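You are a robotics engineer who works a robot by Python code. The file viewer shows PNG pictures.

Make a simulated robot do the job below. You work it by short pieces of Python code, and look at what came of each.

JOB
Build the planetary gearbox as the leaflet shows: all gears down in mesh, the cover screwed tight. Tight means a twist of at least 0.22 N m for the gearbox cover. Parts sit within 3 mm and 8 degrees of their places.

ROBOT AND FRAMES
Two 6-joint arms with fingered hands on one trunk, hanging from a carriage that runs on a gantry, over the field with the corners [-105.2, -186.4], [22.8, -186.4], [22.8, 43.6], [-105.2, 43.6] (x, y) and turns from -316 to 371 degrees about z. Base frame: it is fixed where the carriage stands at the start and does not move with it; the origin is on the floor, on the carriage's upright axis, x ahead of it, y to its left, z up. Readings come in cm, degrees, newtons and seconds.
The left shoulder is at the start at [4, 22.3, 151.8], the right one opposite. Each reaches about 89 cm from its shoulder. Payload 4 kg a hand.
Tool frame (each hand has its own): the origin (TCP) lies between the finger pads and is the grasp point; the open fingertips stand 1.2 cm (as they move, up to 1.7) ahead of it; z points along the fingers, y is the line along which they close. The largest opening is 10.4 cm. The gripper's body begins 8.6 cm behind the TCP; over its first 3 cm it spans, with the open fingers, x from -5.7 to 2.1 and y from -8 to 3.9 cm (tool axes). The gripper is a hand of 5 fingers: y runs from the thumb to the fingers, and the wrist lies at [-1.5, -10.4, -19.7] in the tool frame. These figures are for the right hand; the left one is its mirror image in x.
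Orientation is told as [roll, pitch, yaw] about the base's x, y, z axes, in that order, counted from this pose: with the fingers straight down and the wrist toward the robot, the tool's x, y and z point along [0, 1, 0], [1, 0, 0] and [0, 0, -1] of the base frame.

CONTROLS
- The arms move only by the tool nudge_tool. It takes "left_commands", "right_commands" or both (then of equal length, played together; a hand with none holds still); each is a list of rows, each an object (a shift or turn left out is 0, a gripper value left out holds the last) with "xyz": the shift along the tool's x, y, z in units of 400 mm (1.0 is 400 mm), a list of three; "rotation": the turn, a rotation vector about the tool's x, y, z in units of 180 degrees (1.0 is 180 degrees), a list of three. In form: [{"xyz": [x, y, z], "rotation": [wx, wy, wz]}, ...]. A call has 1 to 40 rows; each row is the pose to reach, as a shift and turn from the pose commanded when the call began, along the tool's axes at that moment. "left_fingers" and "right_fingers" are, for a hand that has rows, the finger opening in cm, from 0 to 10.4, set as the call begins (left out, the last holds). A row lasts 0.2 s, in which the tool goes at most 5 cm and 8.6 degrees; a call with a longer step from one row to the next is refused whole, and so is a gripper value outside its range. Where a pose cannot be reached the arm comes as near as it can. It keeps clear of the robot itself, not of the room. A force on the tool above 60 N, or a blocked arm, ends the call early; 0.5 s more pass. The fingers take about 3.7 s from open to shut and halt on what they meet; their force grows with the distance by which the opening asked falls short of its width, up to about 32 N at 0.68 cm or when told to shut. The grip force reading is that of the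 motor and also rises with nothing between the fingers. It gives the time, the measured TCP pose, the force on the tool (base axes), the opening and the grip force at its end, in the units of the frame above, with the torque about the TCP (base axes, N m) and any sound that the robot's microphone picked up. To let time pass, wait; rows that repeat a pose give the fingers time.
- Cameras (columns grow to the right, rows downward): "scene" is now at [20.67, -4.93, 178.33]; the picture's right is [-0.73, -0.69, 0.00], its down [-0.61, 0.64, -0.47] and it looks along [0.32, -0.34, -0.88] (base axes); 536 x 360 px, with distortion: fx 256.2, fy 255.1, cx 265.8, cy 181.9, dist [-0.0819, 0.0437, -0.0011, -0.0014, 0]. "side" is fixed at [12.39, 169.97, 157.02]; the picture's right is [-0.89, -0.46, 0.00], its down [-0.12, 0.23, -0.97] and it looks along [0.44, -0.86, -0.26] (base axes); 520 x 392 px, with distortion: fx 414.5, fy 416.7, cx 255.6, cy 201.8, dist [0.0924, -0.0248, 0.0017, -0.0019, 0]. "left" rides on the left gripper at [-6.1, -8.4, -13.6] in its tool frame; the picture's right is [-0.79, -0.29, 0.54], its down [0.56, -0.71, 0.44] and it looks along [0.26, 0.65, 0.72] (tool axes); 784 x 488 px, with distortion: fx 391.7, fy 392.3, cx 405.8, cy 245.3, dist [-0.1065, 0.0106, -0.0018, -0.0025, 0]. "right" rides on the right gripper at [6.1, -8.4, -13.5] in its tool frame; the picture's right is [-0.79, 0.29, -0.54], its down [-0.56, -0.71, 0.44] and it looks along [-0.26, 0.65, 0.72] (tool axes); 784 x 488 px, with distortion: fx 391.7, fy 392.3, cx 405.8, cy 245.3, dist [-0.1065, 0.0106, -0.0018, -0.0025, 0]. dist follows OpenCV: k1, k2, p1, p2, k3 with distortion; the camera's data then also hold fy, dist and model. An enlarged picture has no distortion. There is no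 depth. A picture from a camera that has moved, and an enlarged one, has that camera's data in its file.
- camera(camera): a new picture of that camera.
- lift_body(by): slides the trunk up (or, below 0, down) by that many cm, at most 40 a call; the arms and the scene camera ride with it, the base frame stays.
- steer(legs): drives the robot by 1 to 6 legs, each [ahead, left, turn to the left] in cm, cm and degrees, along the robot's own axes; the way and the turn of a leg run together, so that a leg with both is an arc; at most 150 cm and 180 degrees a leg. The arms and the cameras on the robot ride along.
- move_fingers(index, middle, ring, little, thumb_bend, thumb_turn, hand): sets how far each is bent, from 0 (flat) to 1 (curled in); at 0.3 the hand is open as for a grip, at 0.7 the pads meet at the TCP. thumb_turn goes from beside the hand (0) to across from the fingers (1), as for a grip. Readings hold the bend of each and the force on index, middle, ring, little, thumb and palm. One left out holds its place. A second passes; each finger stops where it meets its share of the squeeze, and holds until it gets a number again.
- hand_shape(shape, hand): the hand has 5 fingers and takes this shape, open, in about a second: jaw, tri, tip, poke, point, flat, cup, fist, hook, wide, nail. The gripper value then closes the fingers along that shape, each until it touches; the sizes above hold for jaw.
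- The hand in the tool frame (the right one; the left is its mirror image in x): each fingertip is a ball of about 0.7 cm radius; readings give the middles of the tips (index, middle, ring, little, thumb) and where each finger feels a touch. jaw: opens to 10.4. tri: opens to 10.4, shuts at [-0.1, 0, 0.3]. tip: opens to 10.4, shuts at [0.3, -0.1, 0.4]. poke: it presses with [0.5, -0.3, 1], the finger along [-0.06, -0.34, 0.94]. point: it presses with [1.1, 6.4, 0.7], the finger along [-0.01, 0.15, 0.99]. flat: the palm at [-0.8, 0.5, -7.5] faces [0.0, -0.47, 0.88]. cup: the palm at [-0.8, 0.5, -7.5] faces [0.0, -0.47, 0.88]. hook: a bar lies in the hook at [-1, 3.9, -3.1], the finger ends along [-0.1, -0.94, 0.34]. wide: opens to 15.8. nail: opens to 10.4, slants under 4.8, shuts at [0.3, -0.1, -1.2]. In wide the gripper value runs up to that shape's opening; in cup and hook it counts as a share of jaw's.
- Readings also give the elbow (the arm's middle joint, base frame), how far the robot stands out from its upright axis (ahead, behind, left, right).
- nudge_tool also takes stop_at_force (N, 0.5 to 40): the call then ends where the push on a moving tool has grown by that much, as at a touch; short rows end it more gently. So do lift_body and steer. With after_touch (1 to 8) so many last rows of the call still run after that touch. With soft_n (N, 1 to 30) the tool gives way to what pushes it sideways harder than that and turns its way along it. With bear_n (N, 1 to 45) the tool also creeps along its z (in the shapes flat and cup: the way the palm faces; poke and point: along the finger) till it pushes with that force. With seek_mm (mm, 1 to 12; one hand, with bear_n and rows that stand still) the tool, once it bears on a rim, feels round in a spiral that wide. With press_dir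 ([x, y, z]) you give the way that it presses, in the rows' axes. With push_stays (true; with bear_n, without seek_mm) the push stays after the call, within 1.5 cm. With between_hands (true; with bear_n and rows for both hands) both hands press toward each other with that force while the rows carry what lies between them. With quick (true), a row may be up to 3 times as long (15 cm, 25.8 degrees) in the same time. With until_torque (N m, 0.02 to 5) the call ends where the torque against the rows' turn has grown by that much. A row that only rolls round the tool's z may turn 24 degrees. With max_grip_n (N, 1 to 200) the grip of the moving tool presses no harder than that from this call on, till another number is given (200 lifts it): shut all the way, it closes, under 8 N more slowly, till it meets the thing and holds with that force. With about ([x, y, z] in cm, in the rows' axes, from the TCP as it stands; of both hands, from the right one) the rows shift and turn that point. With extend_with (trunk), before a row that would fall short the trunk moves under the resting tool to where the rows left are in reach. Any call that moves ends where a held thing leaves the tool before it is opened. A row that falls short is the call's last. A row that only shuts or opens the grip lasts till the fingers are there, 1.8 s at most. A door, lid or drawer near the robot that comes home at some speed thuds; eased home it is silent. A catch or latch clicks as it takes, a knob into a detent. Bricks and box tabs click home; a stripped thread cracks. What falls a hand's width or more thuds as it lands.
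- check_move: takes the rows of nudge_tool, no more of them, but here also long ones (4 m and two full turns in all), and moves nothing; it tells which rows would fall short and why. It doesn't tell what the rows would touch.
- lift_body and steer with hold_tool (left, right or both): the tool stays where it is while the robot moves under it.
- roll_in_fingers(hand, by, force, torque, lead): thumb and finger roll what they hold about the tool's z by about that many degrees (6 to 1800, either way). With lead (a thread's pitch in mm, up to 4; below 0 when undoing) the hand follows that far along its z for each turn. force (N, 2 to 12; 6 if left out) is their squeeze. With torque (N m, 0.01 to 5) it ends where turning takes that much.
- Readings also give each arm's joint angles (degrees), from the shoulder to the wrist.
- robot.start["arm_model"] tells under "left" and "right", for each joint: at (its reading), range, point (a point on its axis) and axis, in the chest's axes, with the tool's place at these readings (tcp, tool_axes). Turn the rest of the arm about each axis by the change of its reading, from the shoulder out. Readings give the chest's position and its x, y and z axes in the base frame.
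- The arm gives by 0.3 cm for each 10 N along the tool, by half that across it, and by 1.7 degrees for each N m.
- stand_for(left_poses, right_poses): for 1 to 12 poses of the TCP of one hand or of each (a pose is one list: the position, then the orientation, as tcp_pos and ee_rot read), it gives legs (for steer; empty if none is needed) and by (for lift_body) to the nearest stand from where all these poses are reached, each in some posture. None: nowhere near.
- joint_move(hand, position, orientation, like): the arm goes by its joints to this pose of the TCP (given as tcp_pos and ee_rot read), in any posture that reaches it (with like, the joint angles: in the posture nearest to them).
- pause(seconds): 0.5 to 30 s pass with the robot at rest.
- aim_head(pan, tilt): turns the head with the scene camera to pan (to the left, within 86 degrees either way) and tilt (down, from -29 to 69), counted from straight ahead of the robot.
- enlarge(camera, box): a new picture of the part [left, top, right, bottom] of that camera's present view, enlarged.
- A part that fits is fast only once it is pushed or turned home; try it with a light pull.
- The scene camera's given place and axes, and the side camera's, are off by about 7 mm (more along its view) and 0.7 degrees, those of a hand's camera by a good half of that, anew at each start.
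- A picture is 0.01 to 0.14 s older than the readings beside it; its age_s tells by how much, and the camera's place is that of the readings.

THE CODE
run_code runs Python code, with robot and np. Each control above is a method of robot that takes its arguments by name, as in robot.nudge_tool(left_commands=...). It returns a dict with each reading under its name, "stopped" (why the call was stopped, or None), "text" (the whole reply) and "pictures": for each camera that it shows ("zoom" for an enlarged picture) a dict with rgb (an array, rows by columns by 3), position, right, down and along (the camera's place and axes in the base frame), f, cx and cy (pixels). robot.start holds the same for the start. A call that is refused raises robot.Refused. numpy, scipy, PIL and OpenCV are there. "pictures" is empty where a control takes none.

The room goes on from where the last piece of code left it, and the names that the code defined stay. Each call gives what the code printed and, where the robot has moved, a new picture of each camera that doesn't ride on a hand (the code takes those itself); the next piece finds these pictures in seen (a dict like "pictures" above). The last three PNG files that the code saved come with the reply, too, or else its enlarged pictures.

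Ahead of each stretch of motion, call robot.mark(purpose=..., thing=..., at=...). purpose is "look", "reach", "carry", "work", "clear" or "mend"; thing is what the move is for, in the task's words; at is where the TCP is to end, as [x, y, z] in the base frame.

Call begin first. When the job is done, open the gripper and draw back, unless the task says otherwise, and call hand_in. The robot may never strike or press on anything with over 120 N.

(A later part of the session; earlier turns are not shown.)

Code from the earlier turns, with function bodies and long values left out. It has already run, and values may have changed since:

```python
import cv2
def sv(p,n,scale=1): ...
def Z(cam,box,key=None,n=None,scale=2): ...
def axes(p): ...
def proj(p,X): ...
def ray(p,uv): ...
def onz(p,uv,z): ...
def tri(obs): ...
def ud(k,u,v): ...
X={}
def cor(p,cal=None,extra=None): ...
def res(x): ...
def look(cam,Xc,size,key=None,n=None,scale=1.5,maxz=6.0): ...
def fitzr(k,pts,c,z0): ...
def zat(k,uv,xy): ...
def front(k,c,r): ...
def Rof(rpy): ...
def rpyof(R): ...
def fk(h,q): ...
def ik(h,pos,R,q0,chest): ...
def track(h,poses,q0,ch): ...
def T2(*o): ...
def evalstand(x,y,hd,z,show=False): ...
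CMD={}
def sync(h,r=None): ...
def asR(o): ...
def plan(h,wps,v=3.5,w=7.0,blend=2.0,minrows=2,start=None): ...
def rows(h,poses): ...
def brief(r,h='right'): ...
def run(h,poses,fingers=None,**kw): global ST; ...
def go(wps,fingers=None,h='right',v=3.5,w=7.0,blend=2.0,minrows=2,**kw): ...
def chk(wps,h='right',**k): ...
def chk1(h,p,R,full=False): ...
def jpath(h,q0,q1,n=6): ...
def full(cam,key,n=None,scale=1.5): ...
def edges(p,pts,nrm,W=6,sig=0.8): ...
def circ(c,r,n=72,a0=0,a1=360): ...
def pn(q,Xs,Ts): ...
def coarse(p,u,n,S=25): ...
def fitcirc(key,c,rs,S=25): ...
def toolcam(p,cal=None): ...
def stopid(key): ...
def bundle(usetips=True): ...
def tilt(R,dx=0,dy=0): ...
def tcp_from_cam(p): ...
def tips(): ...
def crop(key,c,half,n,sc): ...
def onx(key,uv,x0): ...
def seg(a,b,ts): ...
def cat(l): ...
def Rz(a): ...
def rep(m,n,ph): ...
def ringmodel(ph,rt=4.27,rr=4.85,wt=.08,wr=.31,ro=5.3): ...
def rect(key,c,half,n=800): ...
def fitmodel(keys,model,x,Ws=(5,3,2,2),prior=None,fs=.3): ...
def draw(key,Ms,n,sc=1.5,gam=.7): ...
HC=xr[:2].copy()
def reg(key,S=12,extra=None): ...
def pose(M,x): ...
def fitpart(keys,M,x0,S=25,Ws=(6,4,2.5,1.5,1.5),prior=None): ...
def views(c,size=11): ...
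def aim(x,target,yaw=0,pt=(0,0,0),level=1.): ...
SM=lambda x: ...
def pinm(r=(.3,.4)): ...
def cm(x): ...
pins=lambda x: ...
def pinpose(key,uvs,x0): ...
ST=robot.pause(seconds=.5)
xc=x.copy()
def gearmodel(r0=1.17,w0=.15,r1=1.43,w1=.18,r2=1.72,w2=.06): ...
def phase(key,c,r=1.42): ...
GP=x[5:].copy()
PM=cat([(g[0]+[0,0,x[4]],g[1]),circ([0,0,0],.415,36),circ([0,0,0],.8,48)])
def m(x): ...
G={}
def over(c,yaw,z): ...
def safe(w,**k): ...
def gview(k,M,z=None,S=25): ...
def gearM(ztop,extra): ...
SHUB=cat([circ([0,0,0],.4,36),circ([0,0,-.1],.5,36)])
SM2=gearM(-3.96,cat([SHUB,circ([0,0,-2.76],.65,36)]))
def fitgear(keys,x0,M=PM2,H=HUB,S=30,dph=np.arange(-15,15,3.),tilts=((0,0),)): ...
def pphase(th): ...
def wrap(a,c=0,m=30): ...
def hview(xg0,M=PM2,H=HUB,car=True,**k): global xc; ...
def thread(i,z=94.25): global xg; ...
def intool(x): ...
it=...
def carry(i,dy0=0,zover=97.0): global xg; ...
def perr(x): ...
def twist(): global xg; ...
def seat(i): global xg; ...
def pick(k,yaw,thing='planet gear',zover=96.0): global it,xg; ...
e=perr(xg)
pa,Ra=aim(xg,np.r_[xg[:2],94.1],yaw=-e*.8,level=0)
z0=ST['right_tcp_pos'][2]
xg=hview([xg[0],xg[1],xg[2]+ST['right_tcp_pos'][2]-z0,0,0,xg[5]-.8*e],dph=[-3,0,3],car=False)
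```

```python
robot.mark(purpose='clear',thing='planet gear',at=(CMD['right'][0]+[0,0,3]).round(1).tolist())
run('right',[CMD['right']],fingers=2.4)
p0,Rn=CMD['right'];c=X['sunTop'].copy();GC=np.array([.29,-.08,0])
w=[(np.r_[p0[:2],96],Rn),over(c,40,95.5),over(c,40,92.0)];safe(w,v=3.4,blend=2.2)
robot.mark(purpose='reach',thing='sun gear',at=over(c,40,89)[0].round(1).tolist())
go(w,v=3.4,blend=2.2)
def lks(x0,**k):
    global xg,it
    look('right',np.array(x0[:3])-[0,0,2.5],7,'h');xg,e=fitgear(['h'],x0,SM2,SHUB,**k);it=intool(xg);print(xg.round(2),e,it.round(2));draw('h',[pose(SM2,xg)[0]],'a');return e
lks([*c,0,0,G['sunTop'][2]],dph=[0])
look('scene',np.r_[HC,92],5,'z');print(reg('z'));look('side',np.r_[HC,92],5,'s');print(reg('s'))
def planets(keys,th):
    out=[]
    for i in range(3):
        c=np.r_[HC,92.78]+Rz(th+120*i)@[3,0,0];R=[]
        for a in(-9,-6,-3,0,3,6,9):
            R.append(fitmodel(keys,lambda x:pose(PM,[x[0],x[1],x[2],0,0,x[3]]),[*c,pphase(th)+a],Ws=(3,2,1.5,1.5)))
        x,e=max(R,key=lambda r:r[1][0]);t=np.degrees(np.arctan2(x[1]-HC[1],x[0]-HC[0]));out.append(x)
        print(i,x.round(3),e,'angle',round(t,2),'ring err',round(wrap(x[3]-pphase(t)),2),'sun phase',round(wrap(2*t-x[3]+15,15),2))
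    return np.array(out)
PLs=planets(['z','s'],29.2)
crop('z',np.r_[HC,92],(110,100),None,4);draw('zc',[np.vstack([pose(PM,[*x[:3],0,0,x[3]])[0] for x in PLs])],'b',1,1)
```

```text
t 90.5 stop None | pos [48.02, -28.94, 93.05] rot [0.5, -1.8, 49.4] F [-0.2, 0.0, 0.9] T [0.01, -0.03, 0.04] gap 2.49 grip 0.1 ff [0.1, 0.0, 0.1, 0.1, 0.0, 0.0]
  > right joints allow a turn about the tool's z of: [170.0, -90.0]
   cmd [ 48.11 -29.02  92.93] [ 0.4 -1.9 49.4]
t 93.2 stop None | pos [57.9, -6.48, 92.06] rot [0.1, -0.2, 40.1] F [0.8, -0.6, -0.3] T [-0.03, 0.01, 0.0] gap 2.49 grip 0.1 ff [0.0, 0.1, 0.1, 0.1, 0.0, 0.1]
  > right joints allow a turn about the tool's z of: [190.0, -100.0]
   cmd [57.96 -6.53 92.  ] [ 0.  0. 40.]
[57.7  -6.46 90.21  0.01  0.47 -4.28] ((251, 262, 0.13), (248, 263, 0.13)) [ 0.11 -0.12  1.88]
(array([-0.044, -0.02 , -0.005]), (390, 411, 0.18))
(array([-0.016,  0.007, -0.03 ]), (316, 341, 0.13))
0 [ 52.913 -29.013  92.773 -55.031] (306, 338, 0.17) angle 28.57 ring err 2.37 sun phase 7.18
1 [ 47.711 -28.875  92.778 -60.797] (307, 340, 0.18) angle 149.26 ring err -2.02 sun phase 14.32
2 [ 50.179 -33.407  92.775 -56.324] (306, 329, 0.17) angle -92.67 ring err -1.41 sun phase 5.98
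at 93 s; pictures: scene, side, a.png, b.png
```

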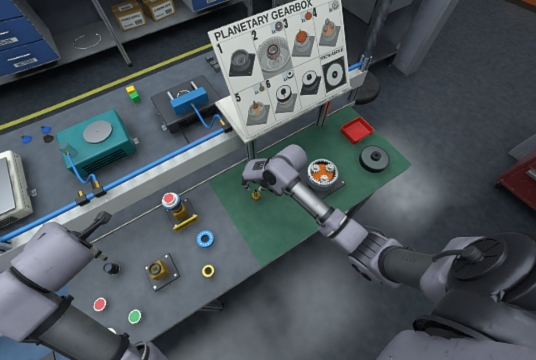

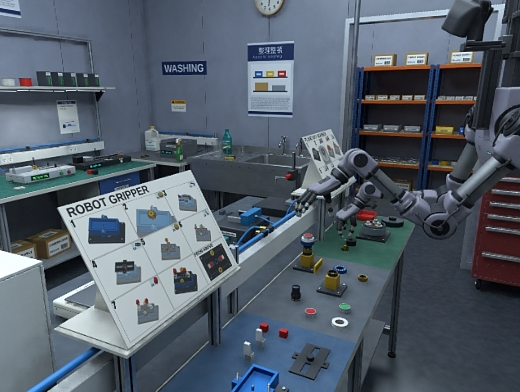

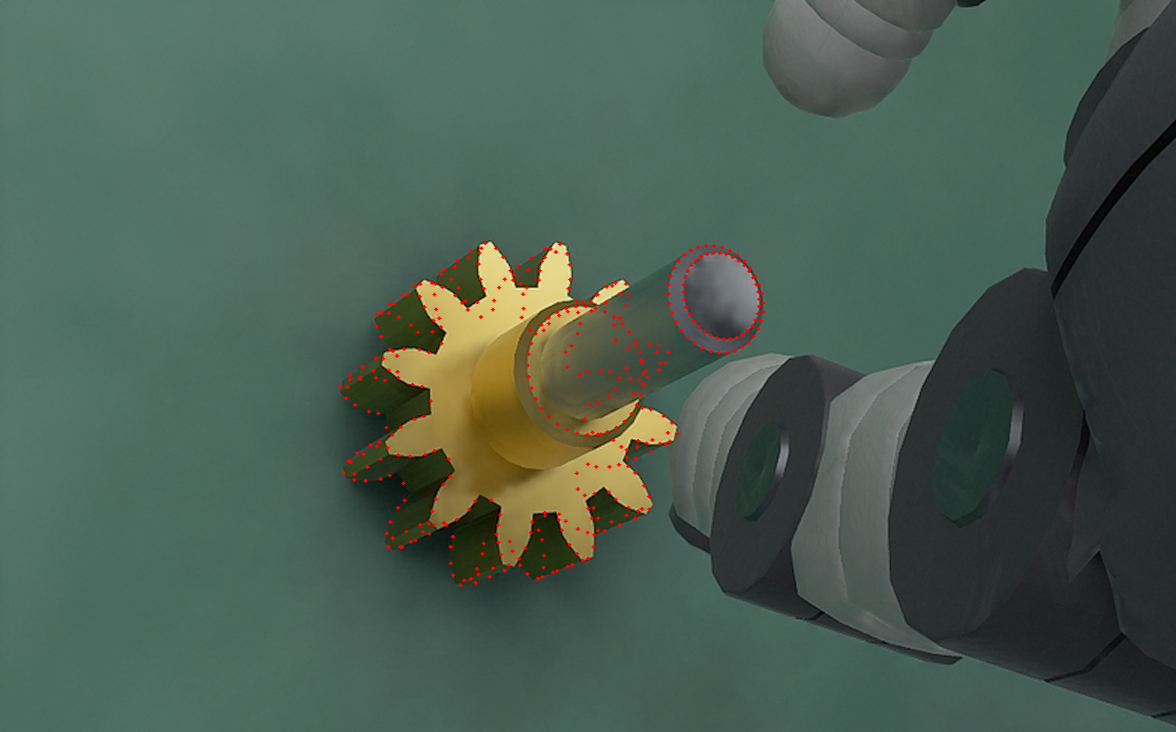

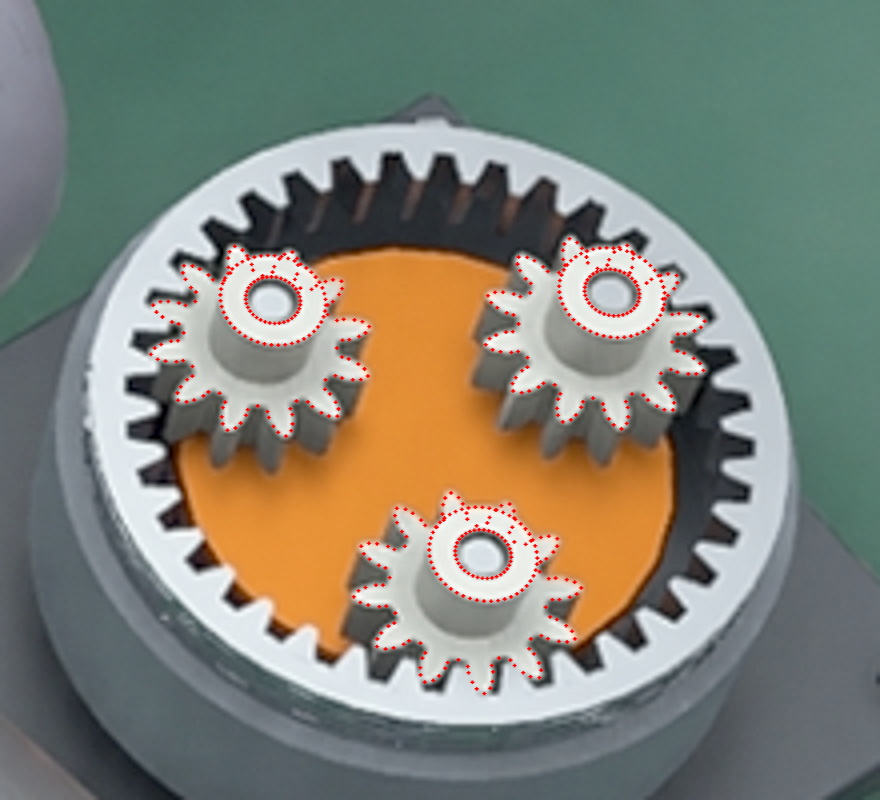

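```python
p0,Rn=CMD['right'];go([(p0+Rn@(it-GC+[0,0,1.15]),Rn)],v=1.0,fingers=1.9)
e=lks(xg,dph=[0])
p0,Rn=CMD['right'];d=(it-GC)*[1,1,0]
assert e[1][0]>150
if np.linalg.norm(d)<.13: d=0*d
run('right',[(p0+Rn@d*.8,Rn)]*4,fingers=0,max_grip_n=8.5);tips()
lks(xg);look('side',c,5,'s');crop('s',c,(100,70),'b',5)
```

```text
t 94.8 stop None | pos [57.86, -6.78, 88.94] rot [0.0, -0.1, 40.0] F [0.1, -0.4, 0.2] T [0.01, -0.01, 0.03] gap 2.04 grip 0.0 ff [0.0, 0.0, 0.0, 0.0, 0.1, 0.0]
  > right joints allow a turn about the tool's z of: [170.0, -80.0]
   cmd [58.05 -6.7  88.97] [ 0.  0. 40.]
[57.64 -6.51 90.13  0.18  0.59 -4.31] ((214, 244, 0.19), (209, 239, 0.19)) [ 0.24 -0.02 -1.14]
t 96.9 stop None | pos [57.86, -6.81, 88.93] rot [-0.1, -0.3, 40.1] F [0.4, 0.4, -0.1] T [0.01, -0.01, -0.01] gap 0.59 grip 9.0 ff [7.3, 0.0, 0.0, 0.0, 7.4, 0.0]
  > right joints allow a turn about the tool's z of: [170.0, -80.0]
   cmd [58.05 -6.7  88.97] [ 0.  0. 40.]
[[0.6, 0.85, 0.37], [-1.07, -0.37, -5.7], [-2.74, -0.62, -6.44], [-4.16, -0.94, -6.89], [-0.1, -1.12, 0.36]] [[0.39, 0.38, 0.32], None, None, None, [0.12, -0.48, 0.27]]
[57.65 -6.59 90.13  0.17  0.59  4.9 ] ((207, 234, 0.19), (205, 231, 0.18)) [ 0.18 -0.05 -1.15]
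at 97 s; pictures: scene, side, a.png, b.png
```

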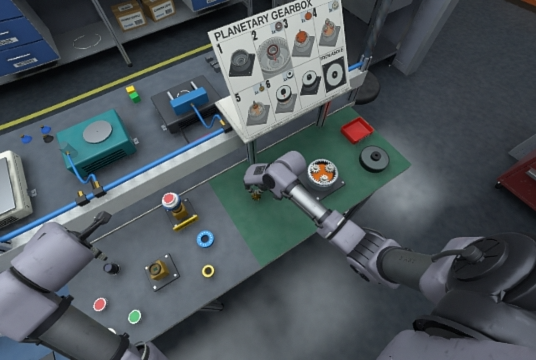

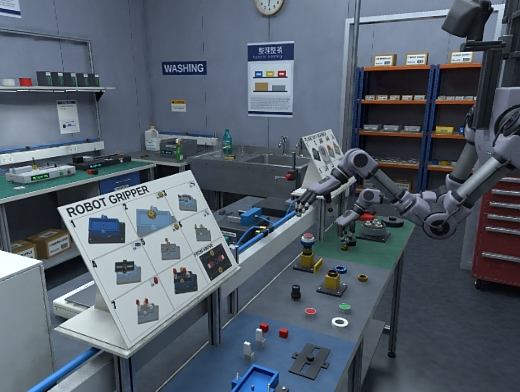

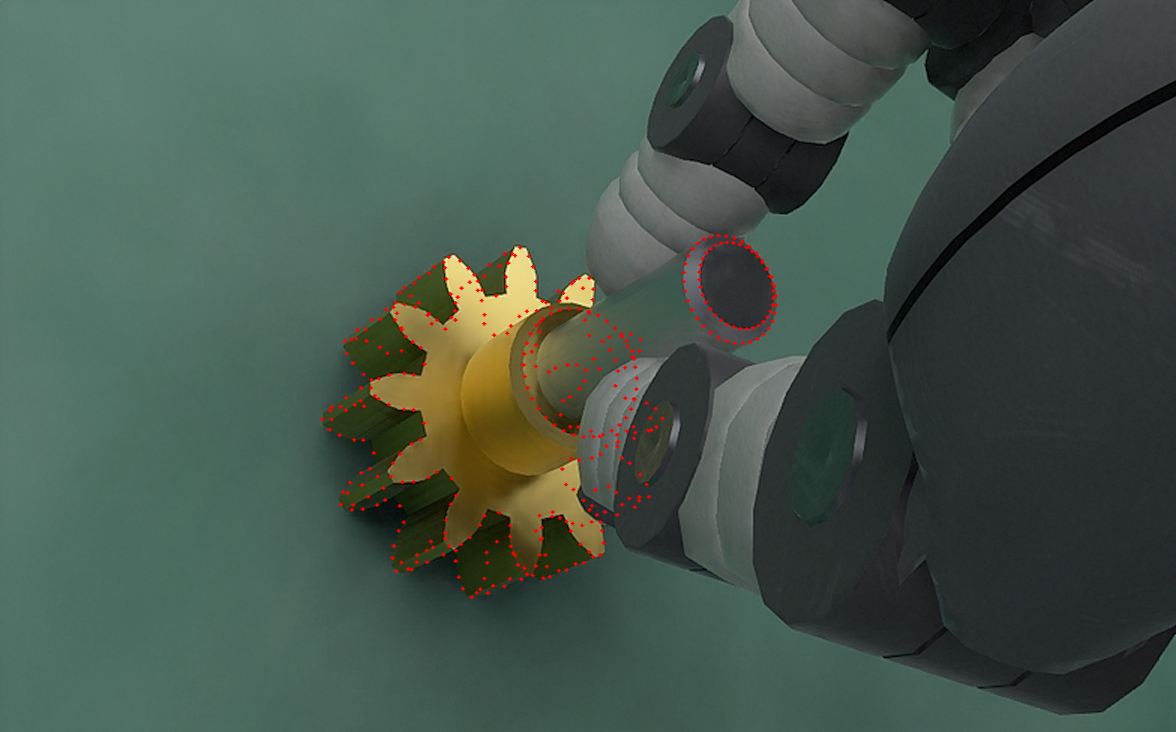

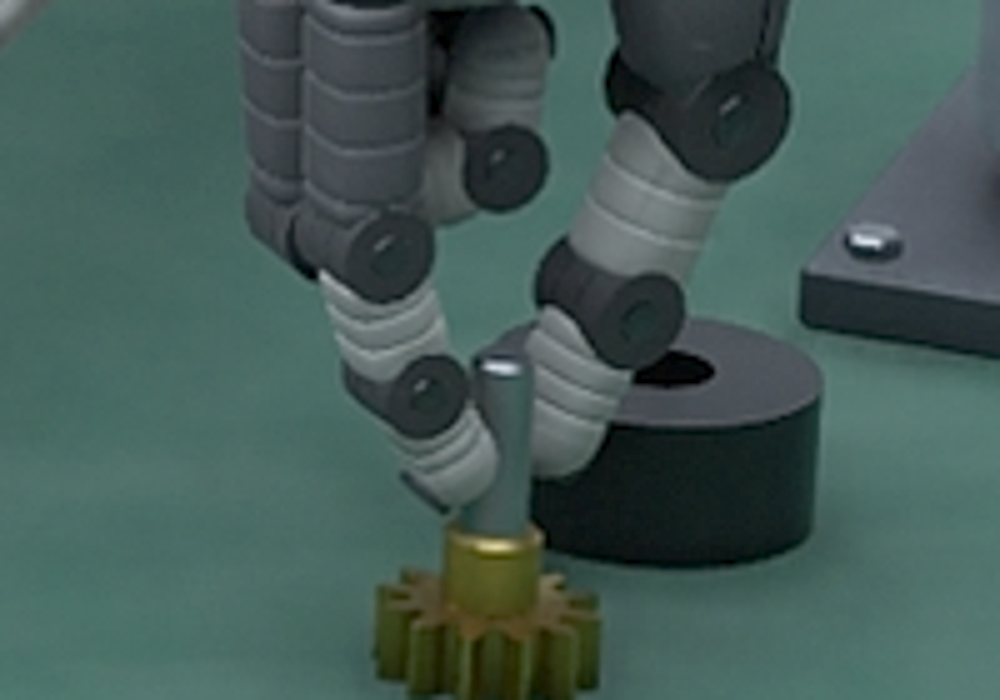

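```python
def sunM(zt,zh,rh=.65): return gearM(zt,cat([SHUB,circ([0,0,zh],rh,36)]))
x,e=fitmodel(['h'],lambda x:pose(sunM(x[4],x[5]),[*x[:3],0,0,x[3]]),[*xg[:3],xg[5],-4.0,-2.8],Ws=(4,3,2,1.5));print(x.round(3),e)
SM2=sunM(x[4],x[5]);ZS=x[4]-1.2
lks(xg,dph=[0])
r0,w0,r1,w1,r2,w2=GP
tooth=np.array([[r0,-w0],[r1,-w1],[r2,-w2],[r2,w2],[r1,w1],[r0,w0]])
def poly(c,ph): return np.vstack([tooth@Rz(ph+30*i)[:2,:2].T for i in range(12)])+c[:2]
def clear(x,PLs):
    S=poly(x[:2],x[2]);m=9
    for p in PLs:
        Q=poly(p[:2],p[3])
        for A,B,cb in((S,Q,p[:2]),(Q,S,x[:2])):
            Bc=((B-HC)*1000).astype(np.float32)
            for a in A[np.linalg.norm(A-cb,axis=1)<1.9]: m=min(m,-cv2.pointPolygonTest(Bc,tuple(((a-HC)*1000).tolist()),True)/1000)
    return m
from scipy.optimize import minimize
def suntarget(PLs):
    ph=np.mean([wrap(2*np.degrees(np.arctan2(x[1]-HC[1],x[0]-HC[0]))-x[3]+15,10) for x in PLs]);x0=np.r_[PLs[:,:2].mean(0),ph]
    s=minimize(lambda x:-clear(x,PLs),x0,method='Nelder-Mead',options={'initial_simplex':x0+np.vstack([np.zeros(3),np.diag([.05,.05,2])])});print('target',s.x.round(3),'clearance',-s.fun,'centre',x0.round(3),clear(x0,PLs));return s.x
TS=suntarget(PLs)
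dy=wrap(TS[2]-xg[5]);xg[:3]=CMD['right'][0]+CMD['right'][1]@it
pa,Ra=aim(xg,np.r_[TS[:2],93.2],yaw=dy,pt=(0,0,ZS));p0,Rn=CMD['right'];d=(pa-p0)[:2];d/=np.linalg.norm(d)
w=[(p0+[0,0,4.5],Rn),(np.r_[p0[:2]+4*d,98.8],Rn),(np.r_[pa[:2],98.8],Ra),(pa,Ra)];safe(w,v=2.6,blend=2.5)
robot.mark(purpose='carry',thing='sun gear',at=(pa-[0,0,2.8]).round(1).tolist())
go(w,v=2.6,blend=2.5);tips()
def sbot(x): return pose((np.array([[0,0,ZS]]),np.eye(3)[:1]),x)[0][0]
xg=hview([*TS[:2],93.2-ZS,0,0,TS[2]],SM2,SHUB,car=False);print(sbot(xg))
```

```text
[57.613 -6.579 90.181  4.844 -4.013 -2.801] (182, 206, 0.12)
[57.62 -6.59 90.17  0.2   0.06  4.92] ((213, 233, 0.1), (213, 230, 0.1)) [ 0.2  -0.07 -1.18]
target [ 50.211 -30.491  10.074] clearance 0.010657526702647566 centre [ 50.268 -30.432   9.16 ] -0.046531293532359026
t 100.6 stop None | pos [50.36, -30.62, 97.28] rot [-0.1, 0.0, 45.2] F [-0.3, -0.9, -1.8] T [-0.04, 0.02, -0.02] gap 0.61 grip 8.4 ff [7.8, 0.0, 0.1, 0.0, 7.6, 0.0]
  > right joints allow a turn about the tool's z of: [160.0, -80.0]
   cmd [ 50.4  -30.58  97.23] [-0.2  0.1 45.2]
[[0.6, 0.85, 0.37], [-1.07, -0.3, -5.89], [-2.69, -0.41, -6.44], [-4.25, -0.68, -7.08], [0.0, -1.01, 0.22]] [[0.44, 0.37, 0.39], None, None, None, [0.18, -0.51, 0.29]]
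h (array([ 0.263, -0.022,  0.007]), (262, 302, 0.24))
s (array([-0.014,  0.007, -0.028]), (273, 305, 0.15))
z (array([-0.059, -0.033, -0.003]), (337, 365, 0.18))
gear [ 50.208 -30.269  98.327  -0.866   1.058  13.615] ((85, 96, 0.24), (155, 218, 0.3))
[ 50.11134498 -30.3472904   93.11549522]
at 101 s; pictures: scene, side, a.png, b.png, c.png
```

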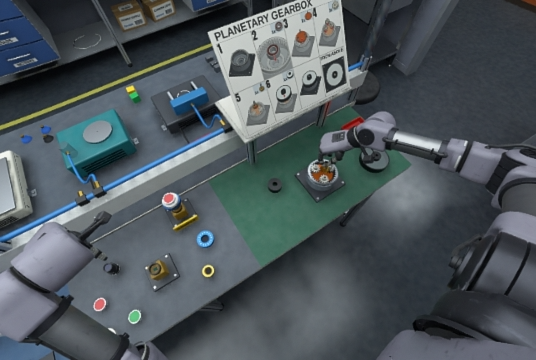

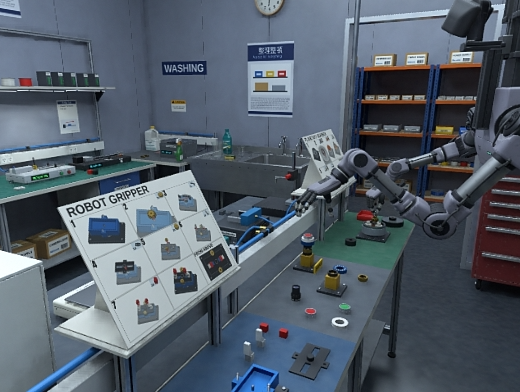

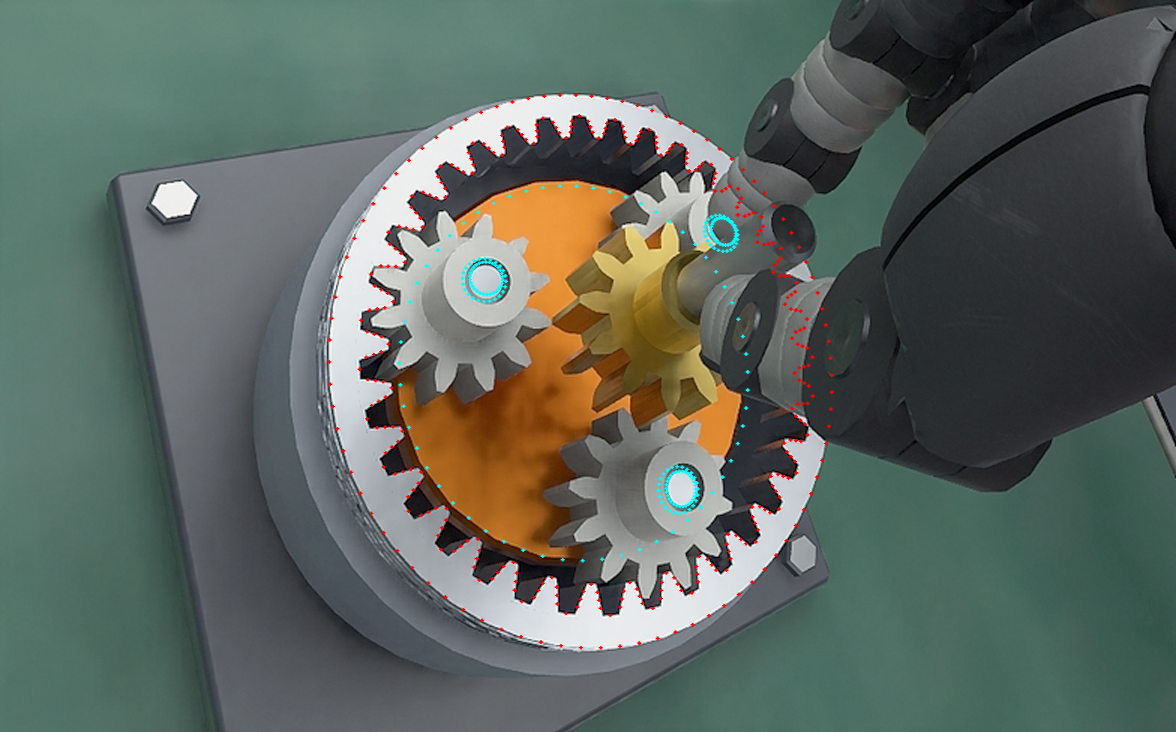

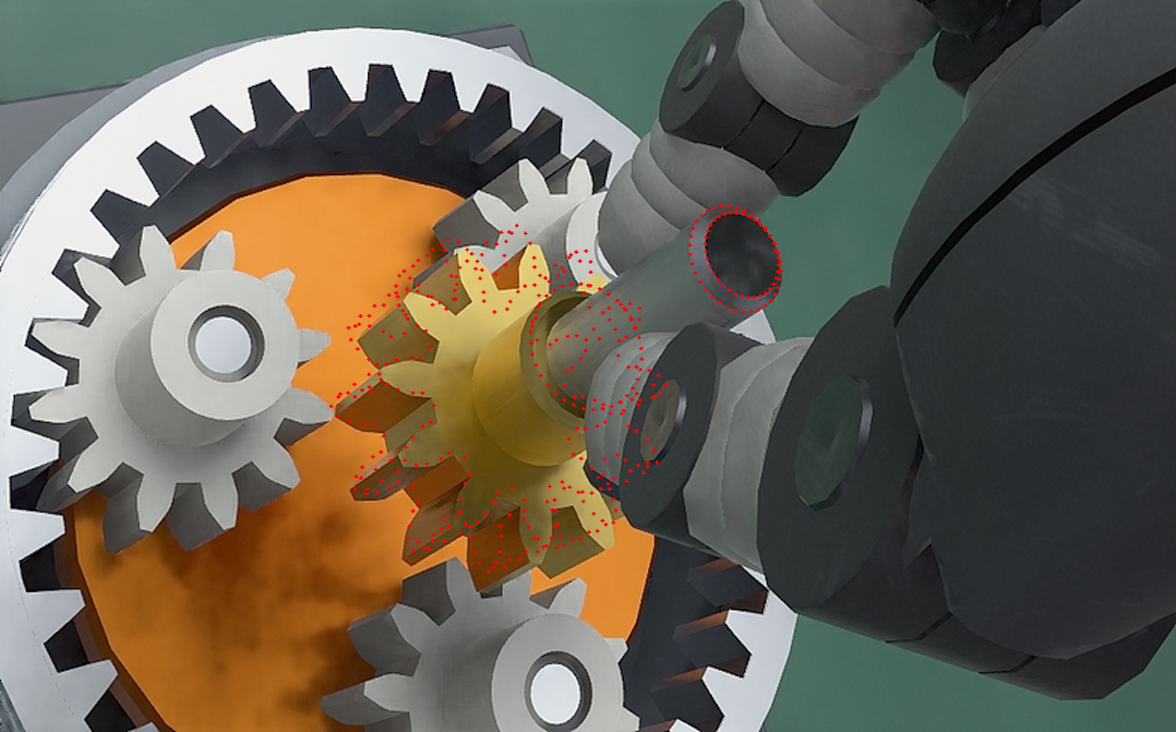

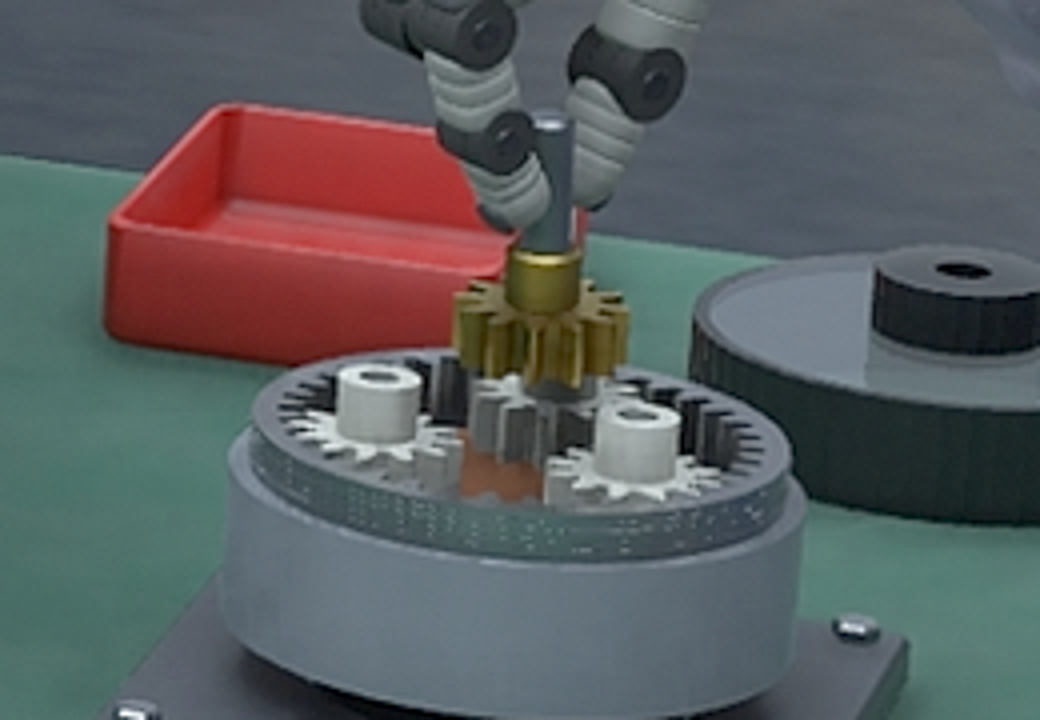

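```python
TL=[(a,b) for a in(-2,0,2) for b in(-2,0,2)]
xg,e=fitgear(['g','z','s'],[*xg[:3],-1,0,10],SM2,SHUB,dph=[-4,0,4],tilts=TL);print(xg.round(3),e,sbot(xg));draw('g',[pose(SM2,xg)[0]],'a')
PLs=planets(['h','z'],28.4);TS=suntarget(PLs)
```

```text
[ 50.163 -30.279  98.384  -3.386   1.01    7.377] ((228, 251, 0.14), (582, 690, 0.21)) [ 50.07139342 -30.58710726  93.1803117 ]
0 [ 52.903 -28.996  92.788 -54.787] (228, 261, 0.17) angle 28.96 ring err 3.39 sun phase 7.71
1 [ 47.705 -28.869  92.783 -60.715] (355, 371, 0.12) angle 149.21 ring err -2.03 sun phase 14.14
2 [ 50.193 -33.414  92.771 -56.208] (265, 285, 0.16) angle -92.41 ring err -0.77 sun phase 6.39
target [ 50.233 -30.477   9.592] clearance 0.02025651015181984 centre [ 50.267 -30.427   9.411] -0.03806578256165499
at 101 s; pictures: a.png
```

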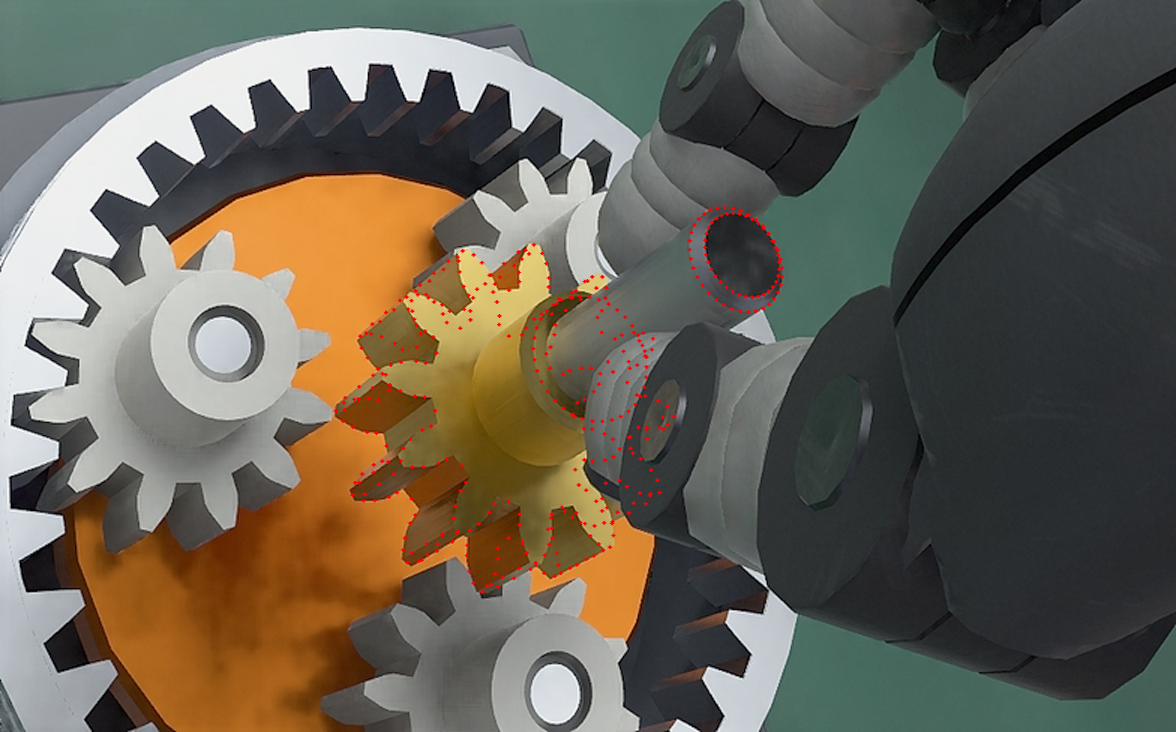

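```python
pa,Ra=aim(xg,np.r_[TS[:2],91.85],yaw=wrap(TS[2]-xg[5]),pt=(0,0,ZS))
go([(pa,Ra)],v=.6,w=2);tips()
TL1=[(0,0),(1.5,0),(-1.5,0),(0,1.5),(0,-1.5)]
xg=hview([*TS[:2],91.85-ZS,0,0,TS[2]],SM2,SHUB,car=False,dph=[-3,0,3],tilts=TL1);b=sbot(xg);print(b,b[:2]-TS[:2],clear([b[0],b[1],xg[5]],PLs))
```

```text
t 102.0 stop None | pos [50.66, -30.52, 95.89] rot [1.3, -3.0, 47.4] F [-0.1, 0.3, -1.1] T [0.02, 0.01, -0.02] gap 0.64 grip 8.6 ff [7.7, 0.0, 0.0, 0.1, 7.7, 0.1]
  > right joints allow a turn about the tool's z of: [170.0, -80.0]
   cmd [ 50.5 -30.7  95.9] [ 1.5 -3.  47.3]
[[0.6, 0.85, 0.37], [-1.07, -0.3, -5.89], [-2.69, -0.41, -6.44], [-4.25, -0.68, -7.08], [0.09, -1.1, 0.25]] [[0.48, 0.38, 0.35], None, None, None, [0.16, -0.59, 0.28]]
h (array([-0.079,  0.041,  0.031]), (281, 307, 0.2))
s (array([-0.014,  0.007, -0.028]), (287, 312, 0.16))
z (array([-0.05 , -0.014, -0.01 ]), (325, 352, 0.19))
gear [ 50.249 -30.413  97.021   0.674  -0.176   6.104] ((215, 237, 0.13), (378, 444, 0.21))
[ 50.26486327 -30.35215459  91.80800041] [0.03202976 0.12464744] -0.1292700333099394
at 102 s; pictures: scene, side, a.png, b.png, c.png
```

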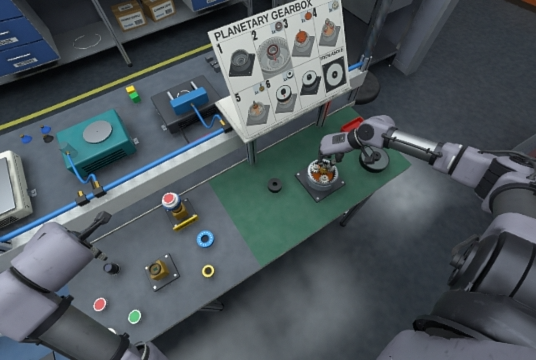

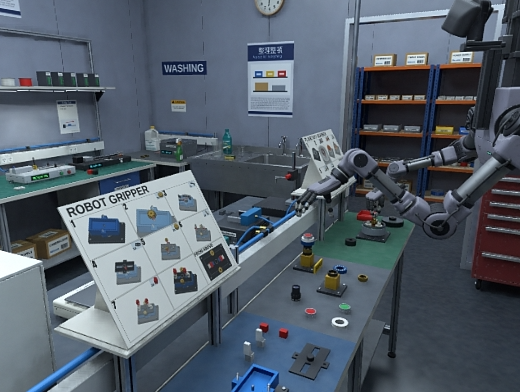

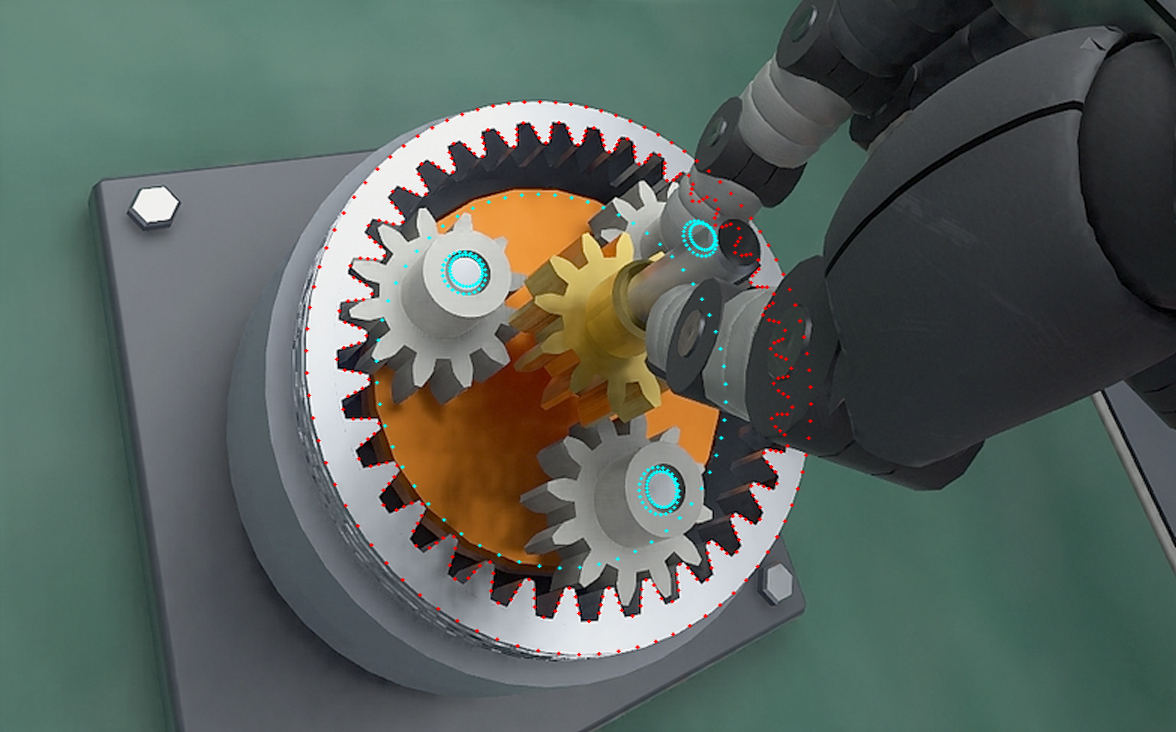

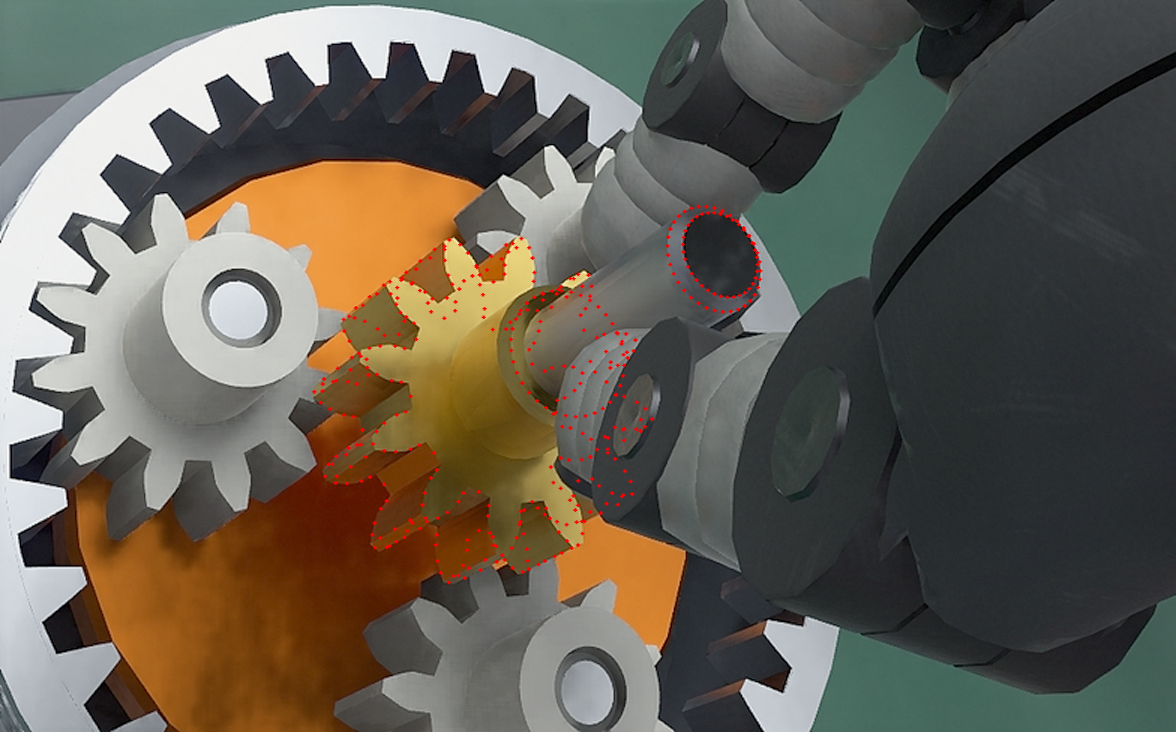

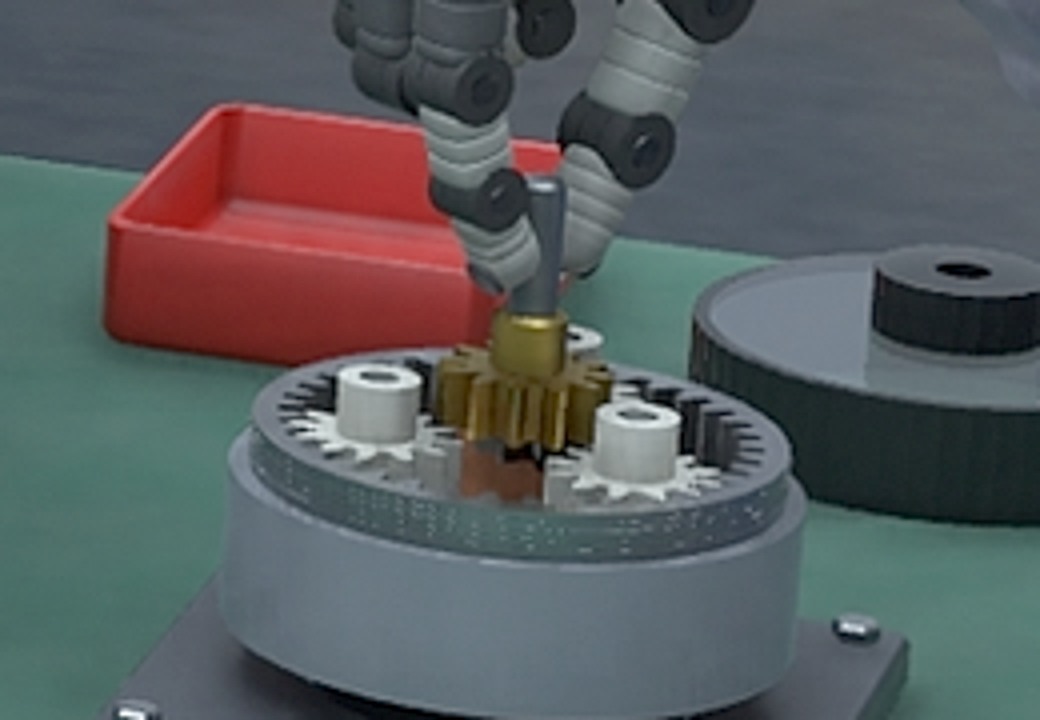

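```python
pa,Ra=aim(xg,np.r_[TS[:2],91.72],yaw=wrap(TS[2]-xg[5])+.5,pt=(0,0,ZS),level=.5);z0=ST['right_tcp_pos'][2]
go([(pa,Ra),(pa-[0,0,1.25],Ra)],v=.22,w=3,blend=.05,stop_at_force=2.0);tips()
xg=hview([*TS[:2],xg[2]+ST['right_tcp_pos'][2]-z0,0,0,TS[2]],SM2,SHUB,car=False,dph=[-3,0,3],tilts=TL);b=sbot(xg);print(b,b[:2]-TS[:2],clear([b[0],b[1],xg[5]],PLs))
```

```text
t 104.5 stop None | pos [50.33, -30.72, 94.56] rot [1.1, -2.8, 51.3] F [-0.6, 0.0, -0.8] T [0.01, 0.0, -0.03] gap 0.8 grip 8.4 ff [7.5, 0.0, 0.0, 0.0, 7.6, 0.1]
  > right joints allow a turn about the tool's z of: [180.0, -80.0]
   cmd [ 50.5  -30.78  94.56] [ 1.3 -2.7 51.3]
[[0.6, 0.85, 0.37], [-1.07, -0.3, -5.89], [-2.69, -0.41, -6.44], [-4.25, -0.68, -7.08], [-0.03, -1.14, 0.21]] [[0.51, 0.42, 0.36], None, None, None, [0.26, -0.57, 0.18]]
h (array([0.191, 0.06 , 0.02 ]), (266, 279, 0.13))
s (array([-0.016,  0.006, -0.028]), (308, 337, 0.15))
z (array([-0.046, -0.027, -0.002]), (309, 336, 0.18))
gear [ 50.022 -30.569  95.699   0.947  -1.39   10.759] ((193, 212, 0.14), (339, 387, 0.2))
[ 50.14823657 -30.48265744  90.48810091] [-0.08459693 -0.00585541] -0.030790686229653027
at 105 s; pictures: scene, side, a.png, b.png, c.png
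```

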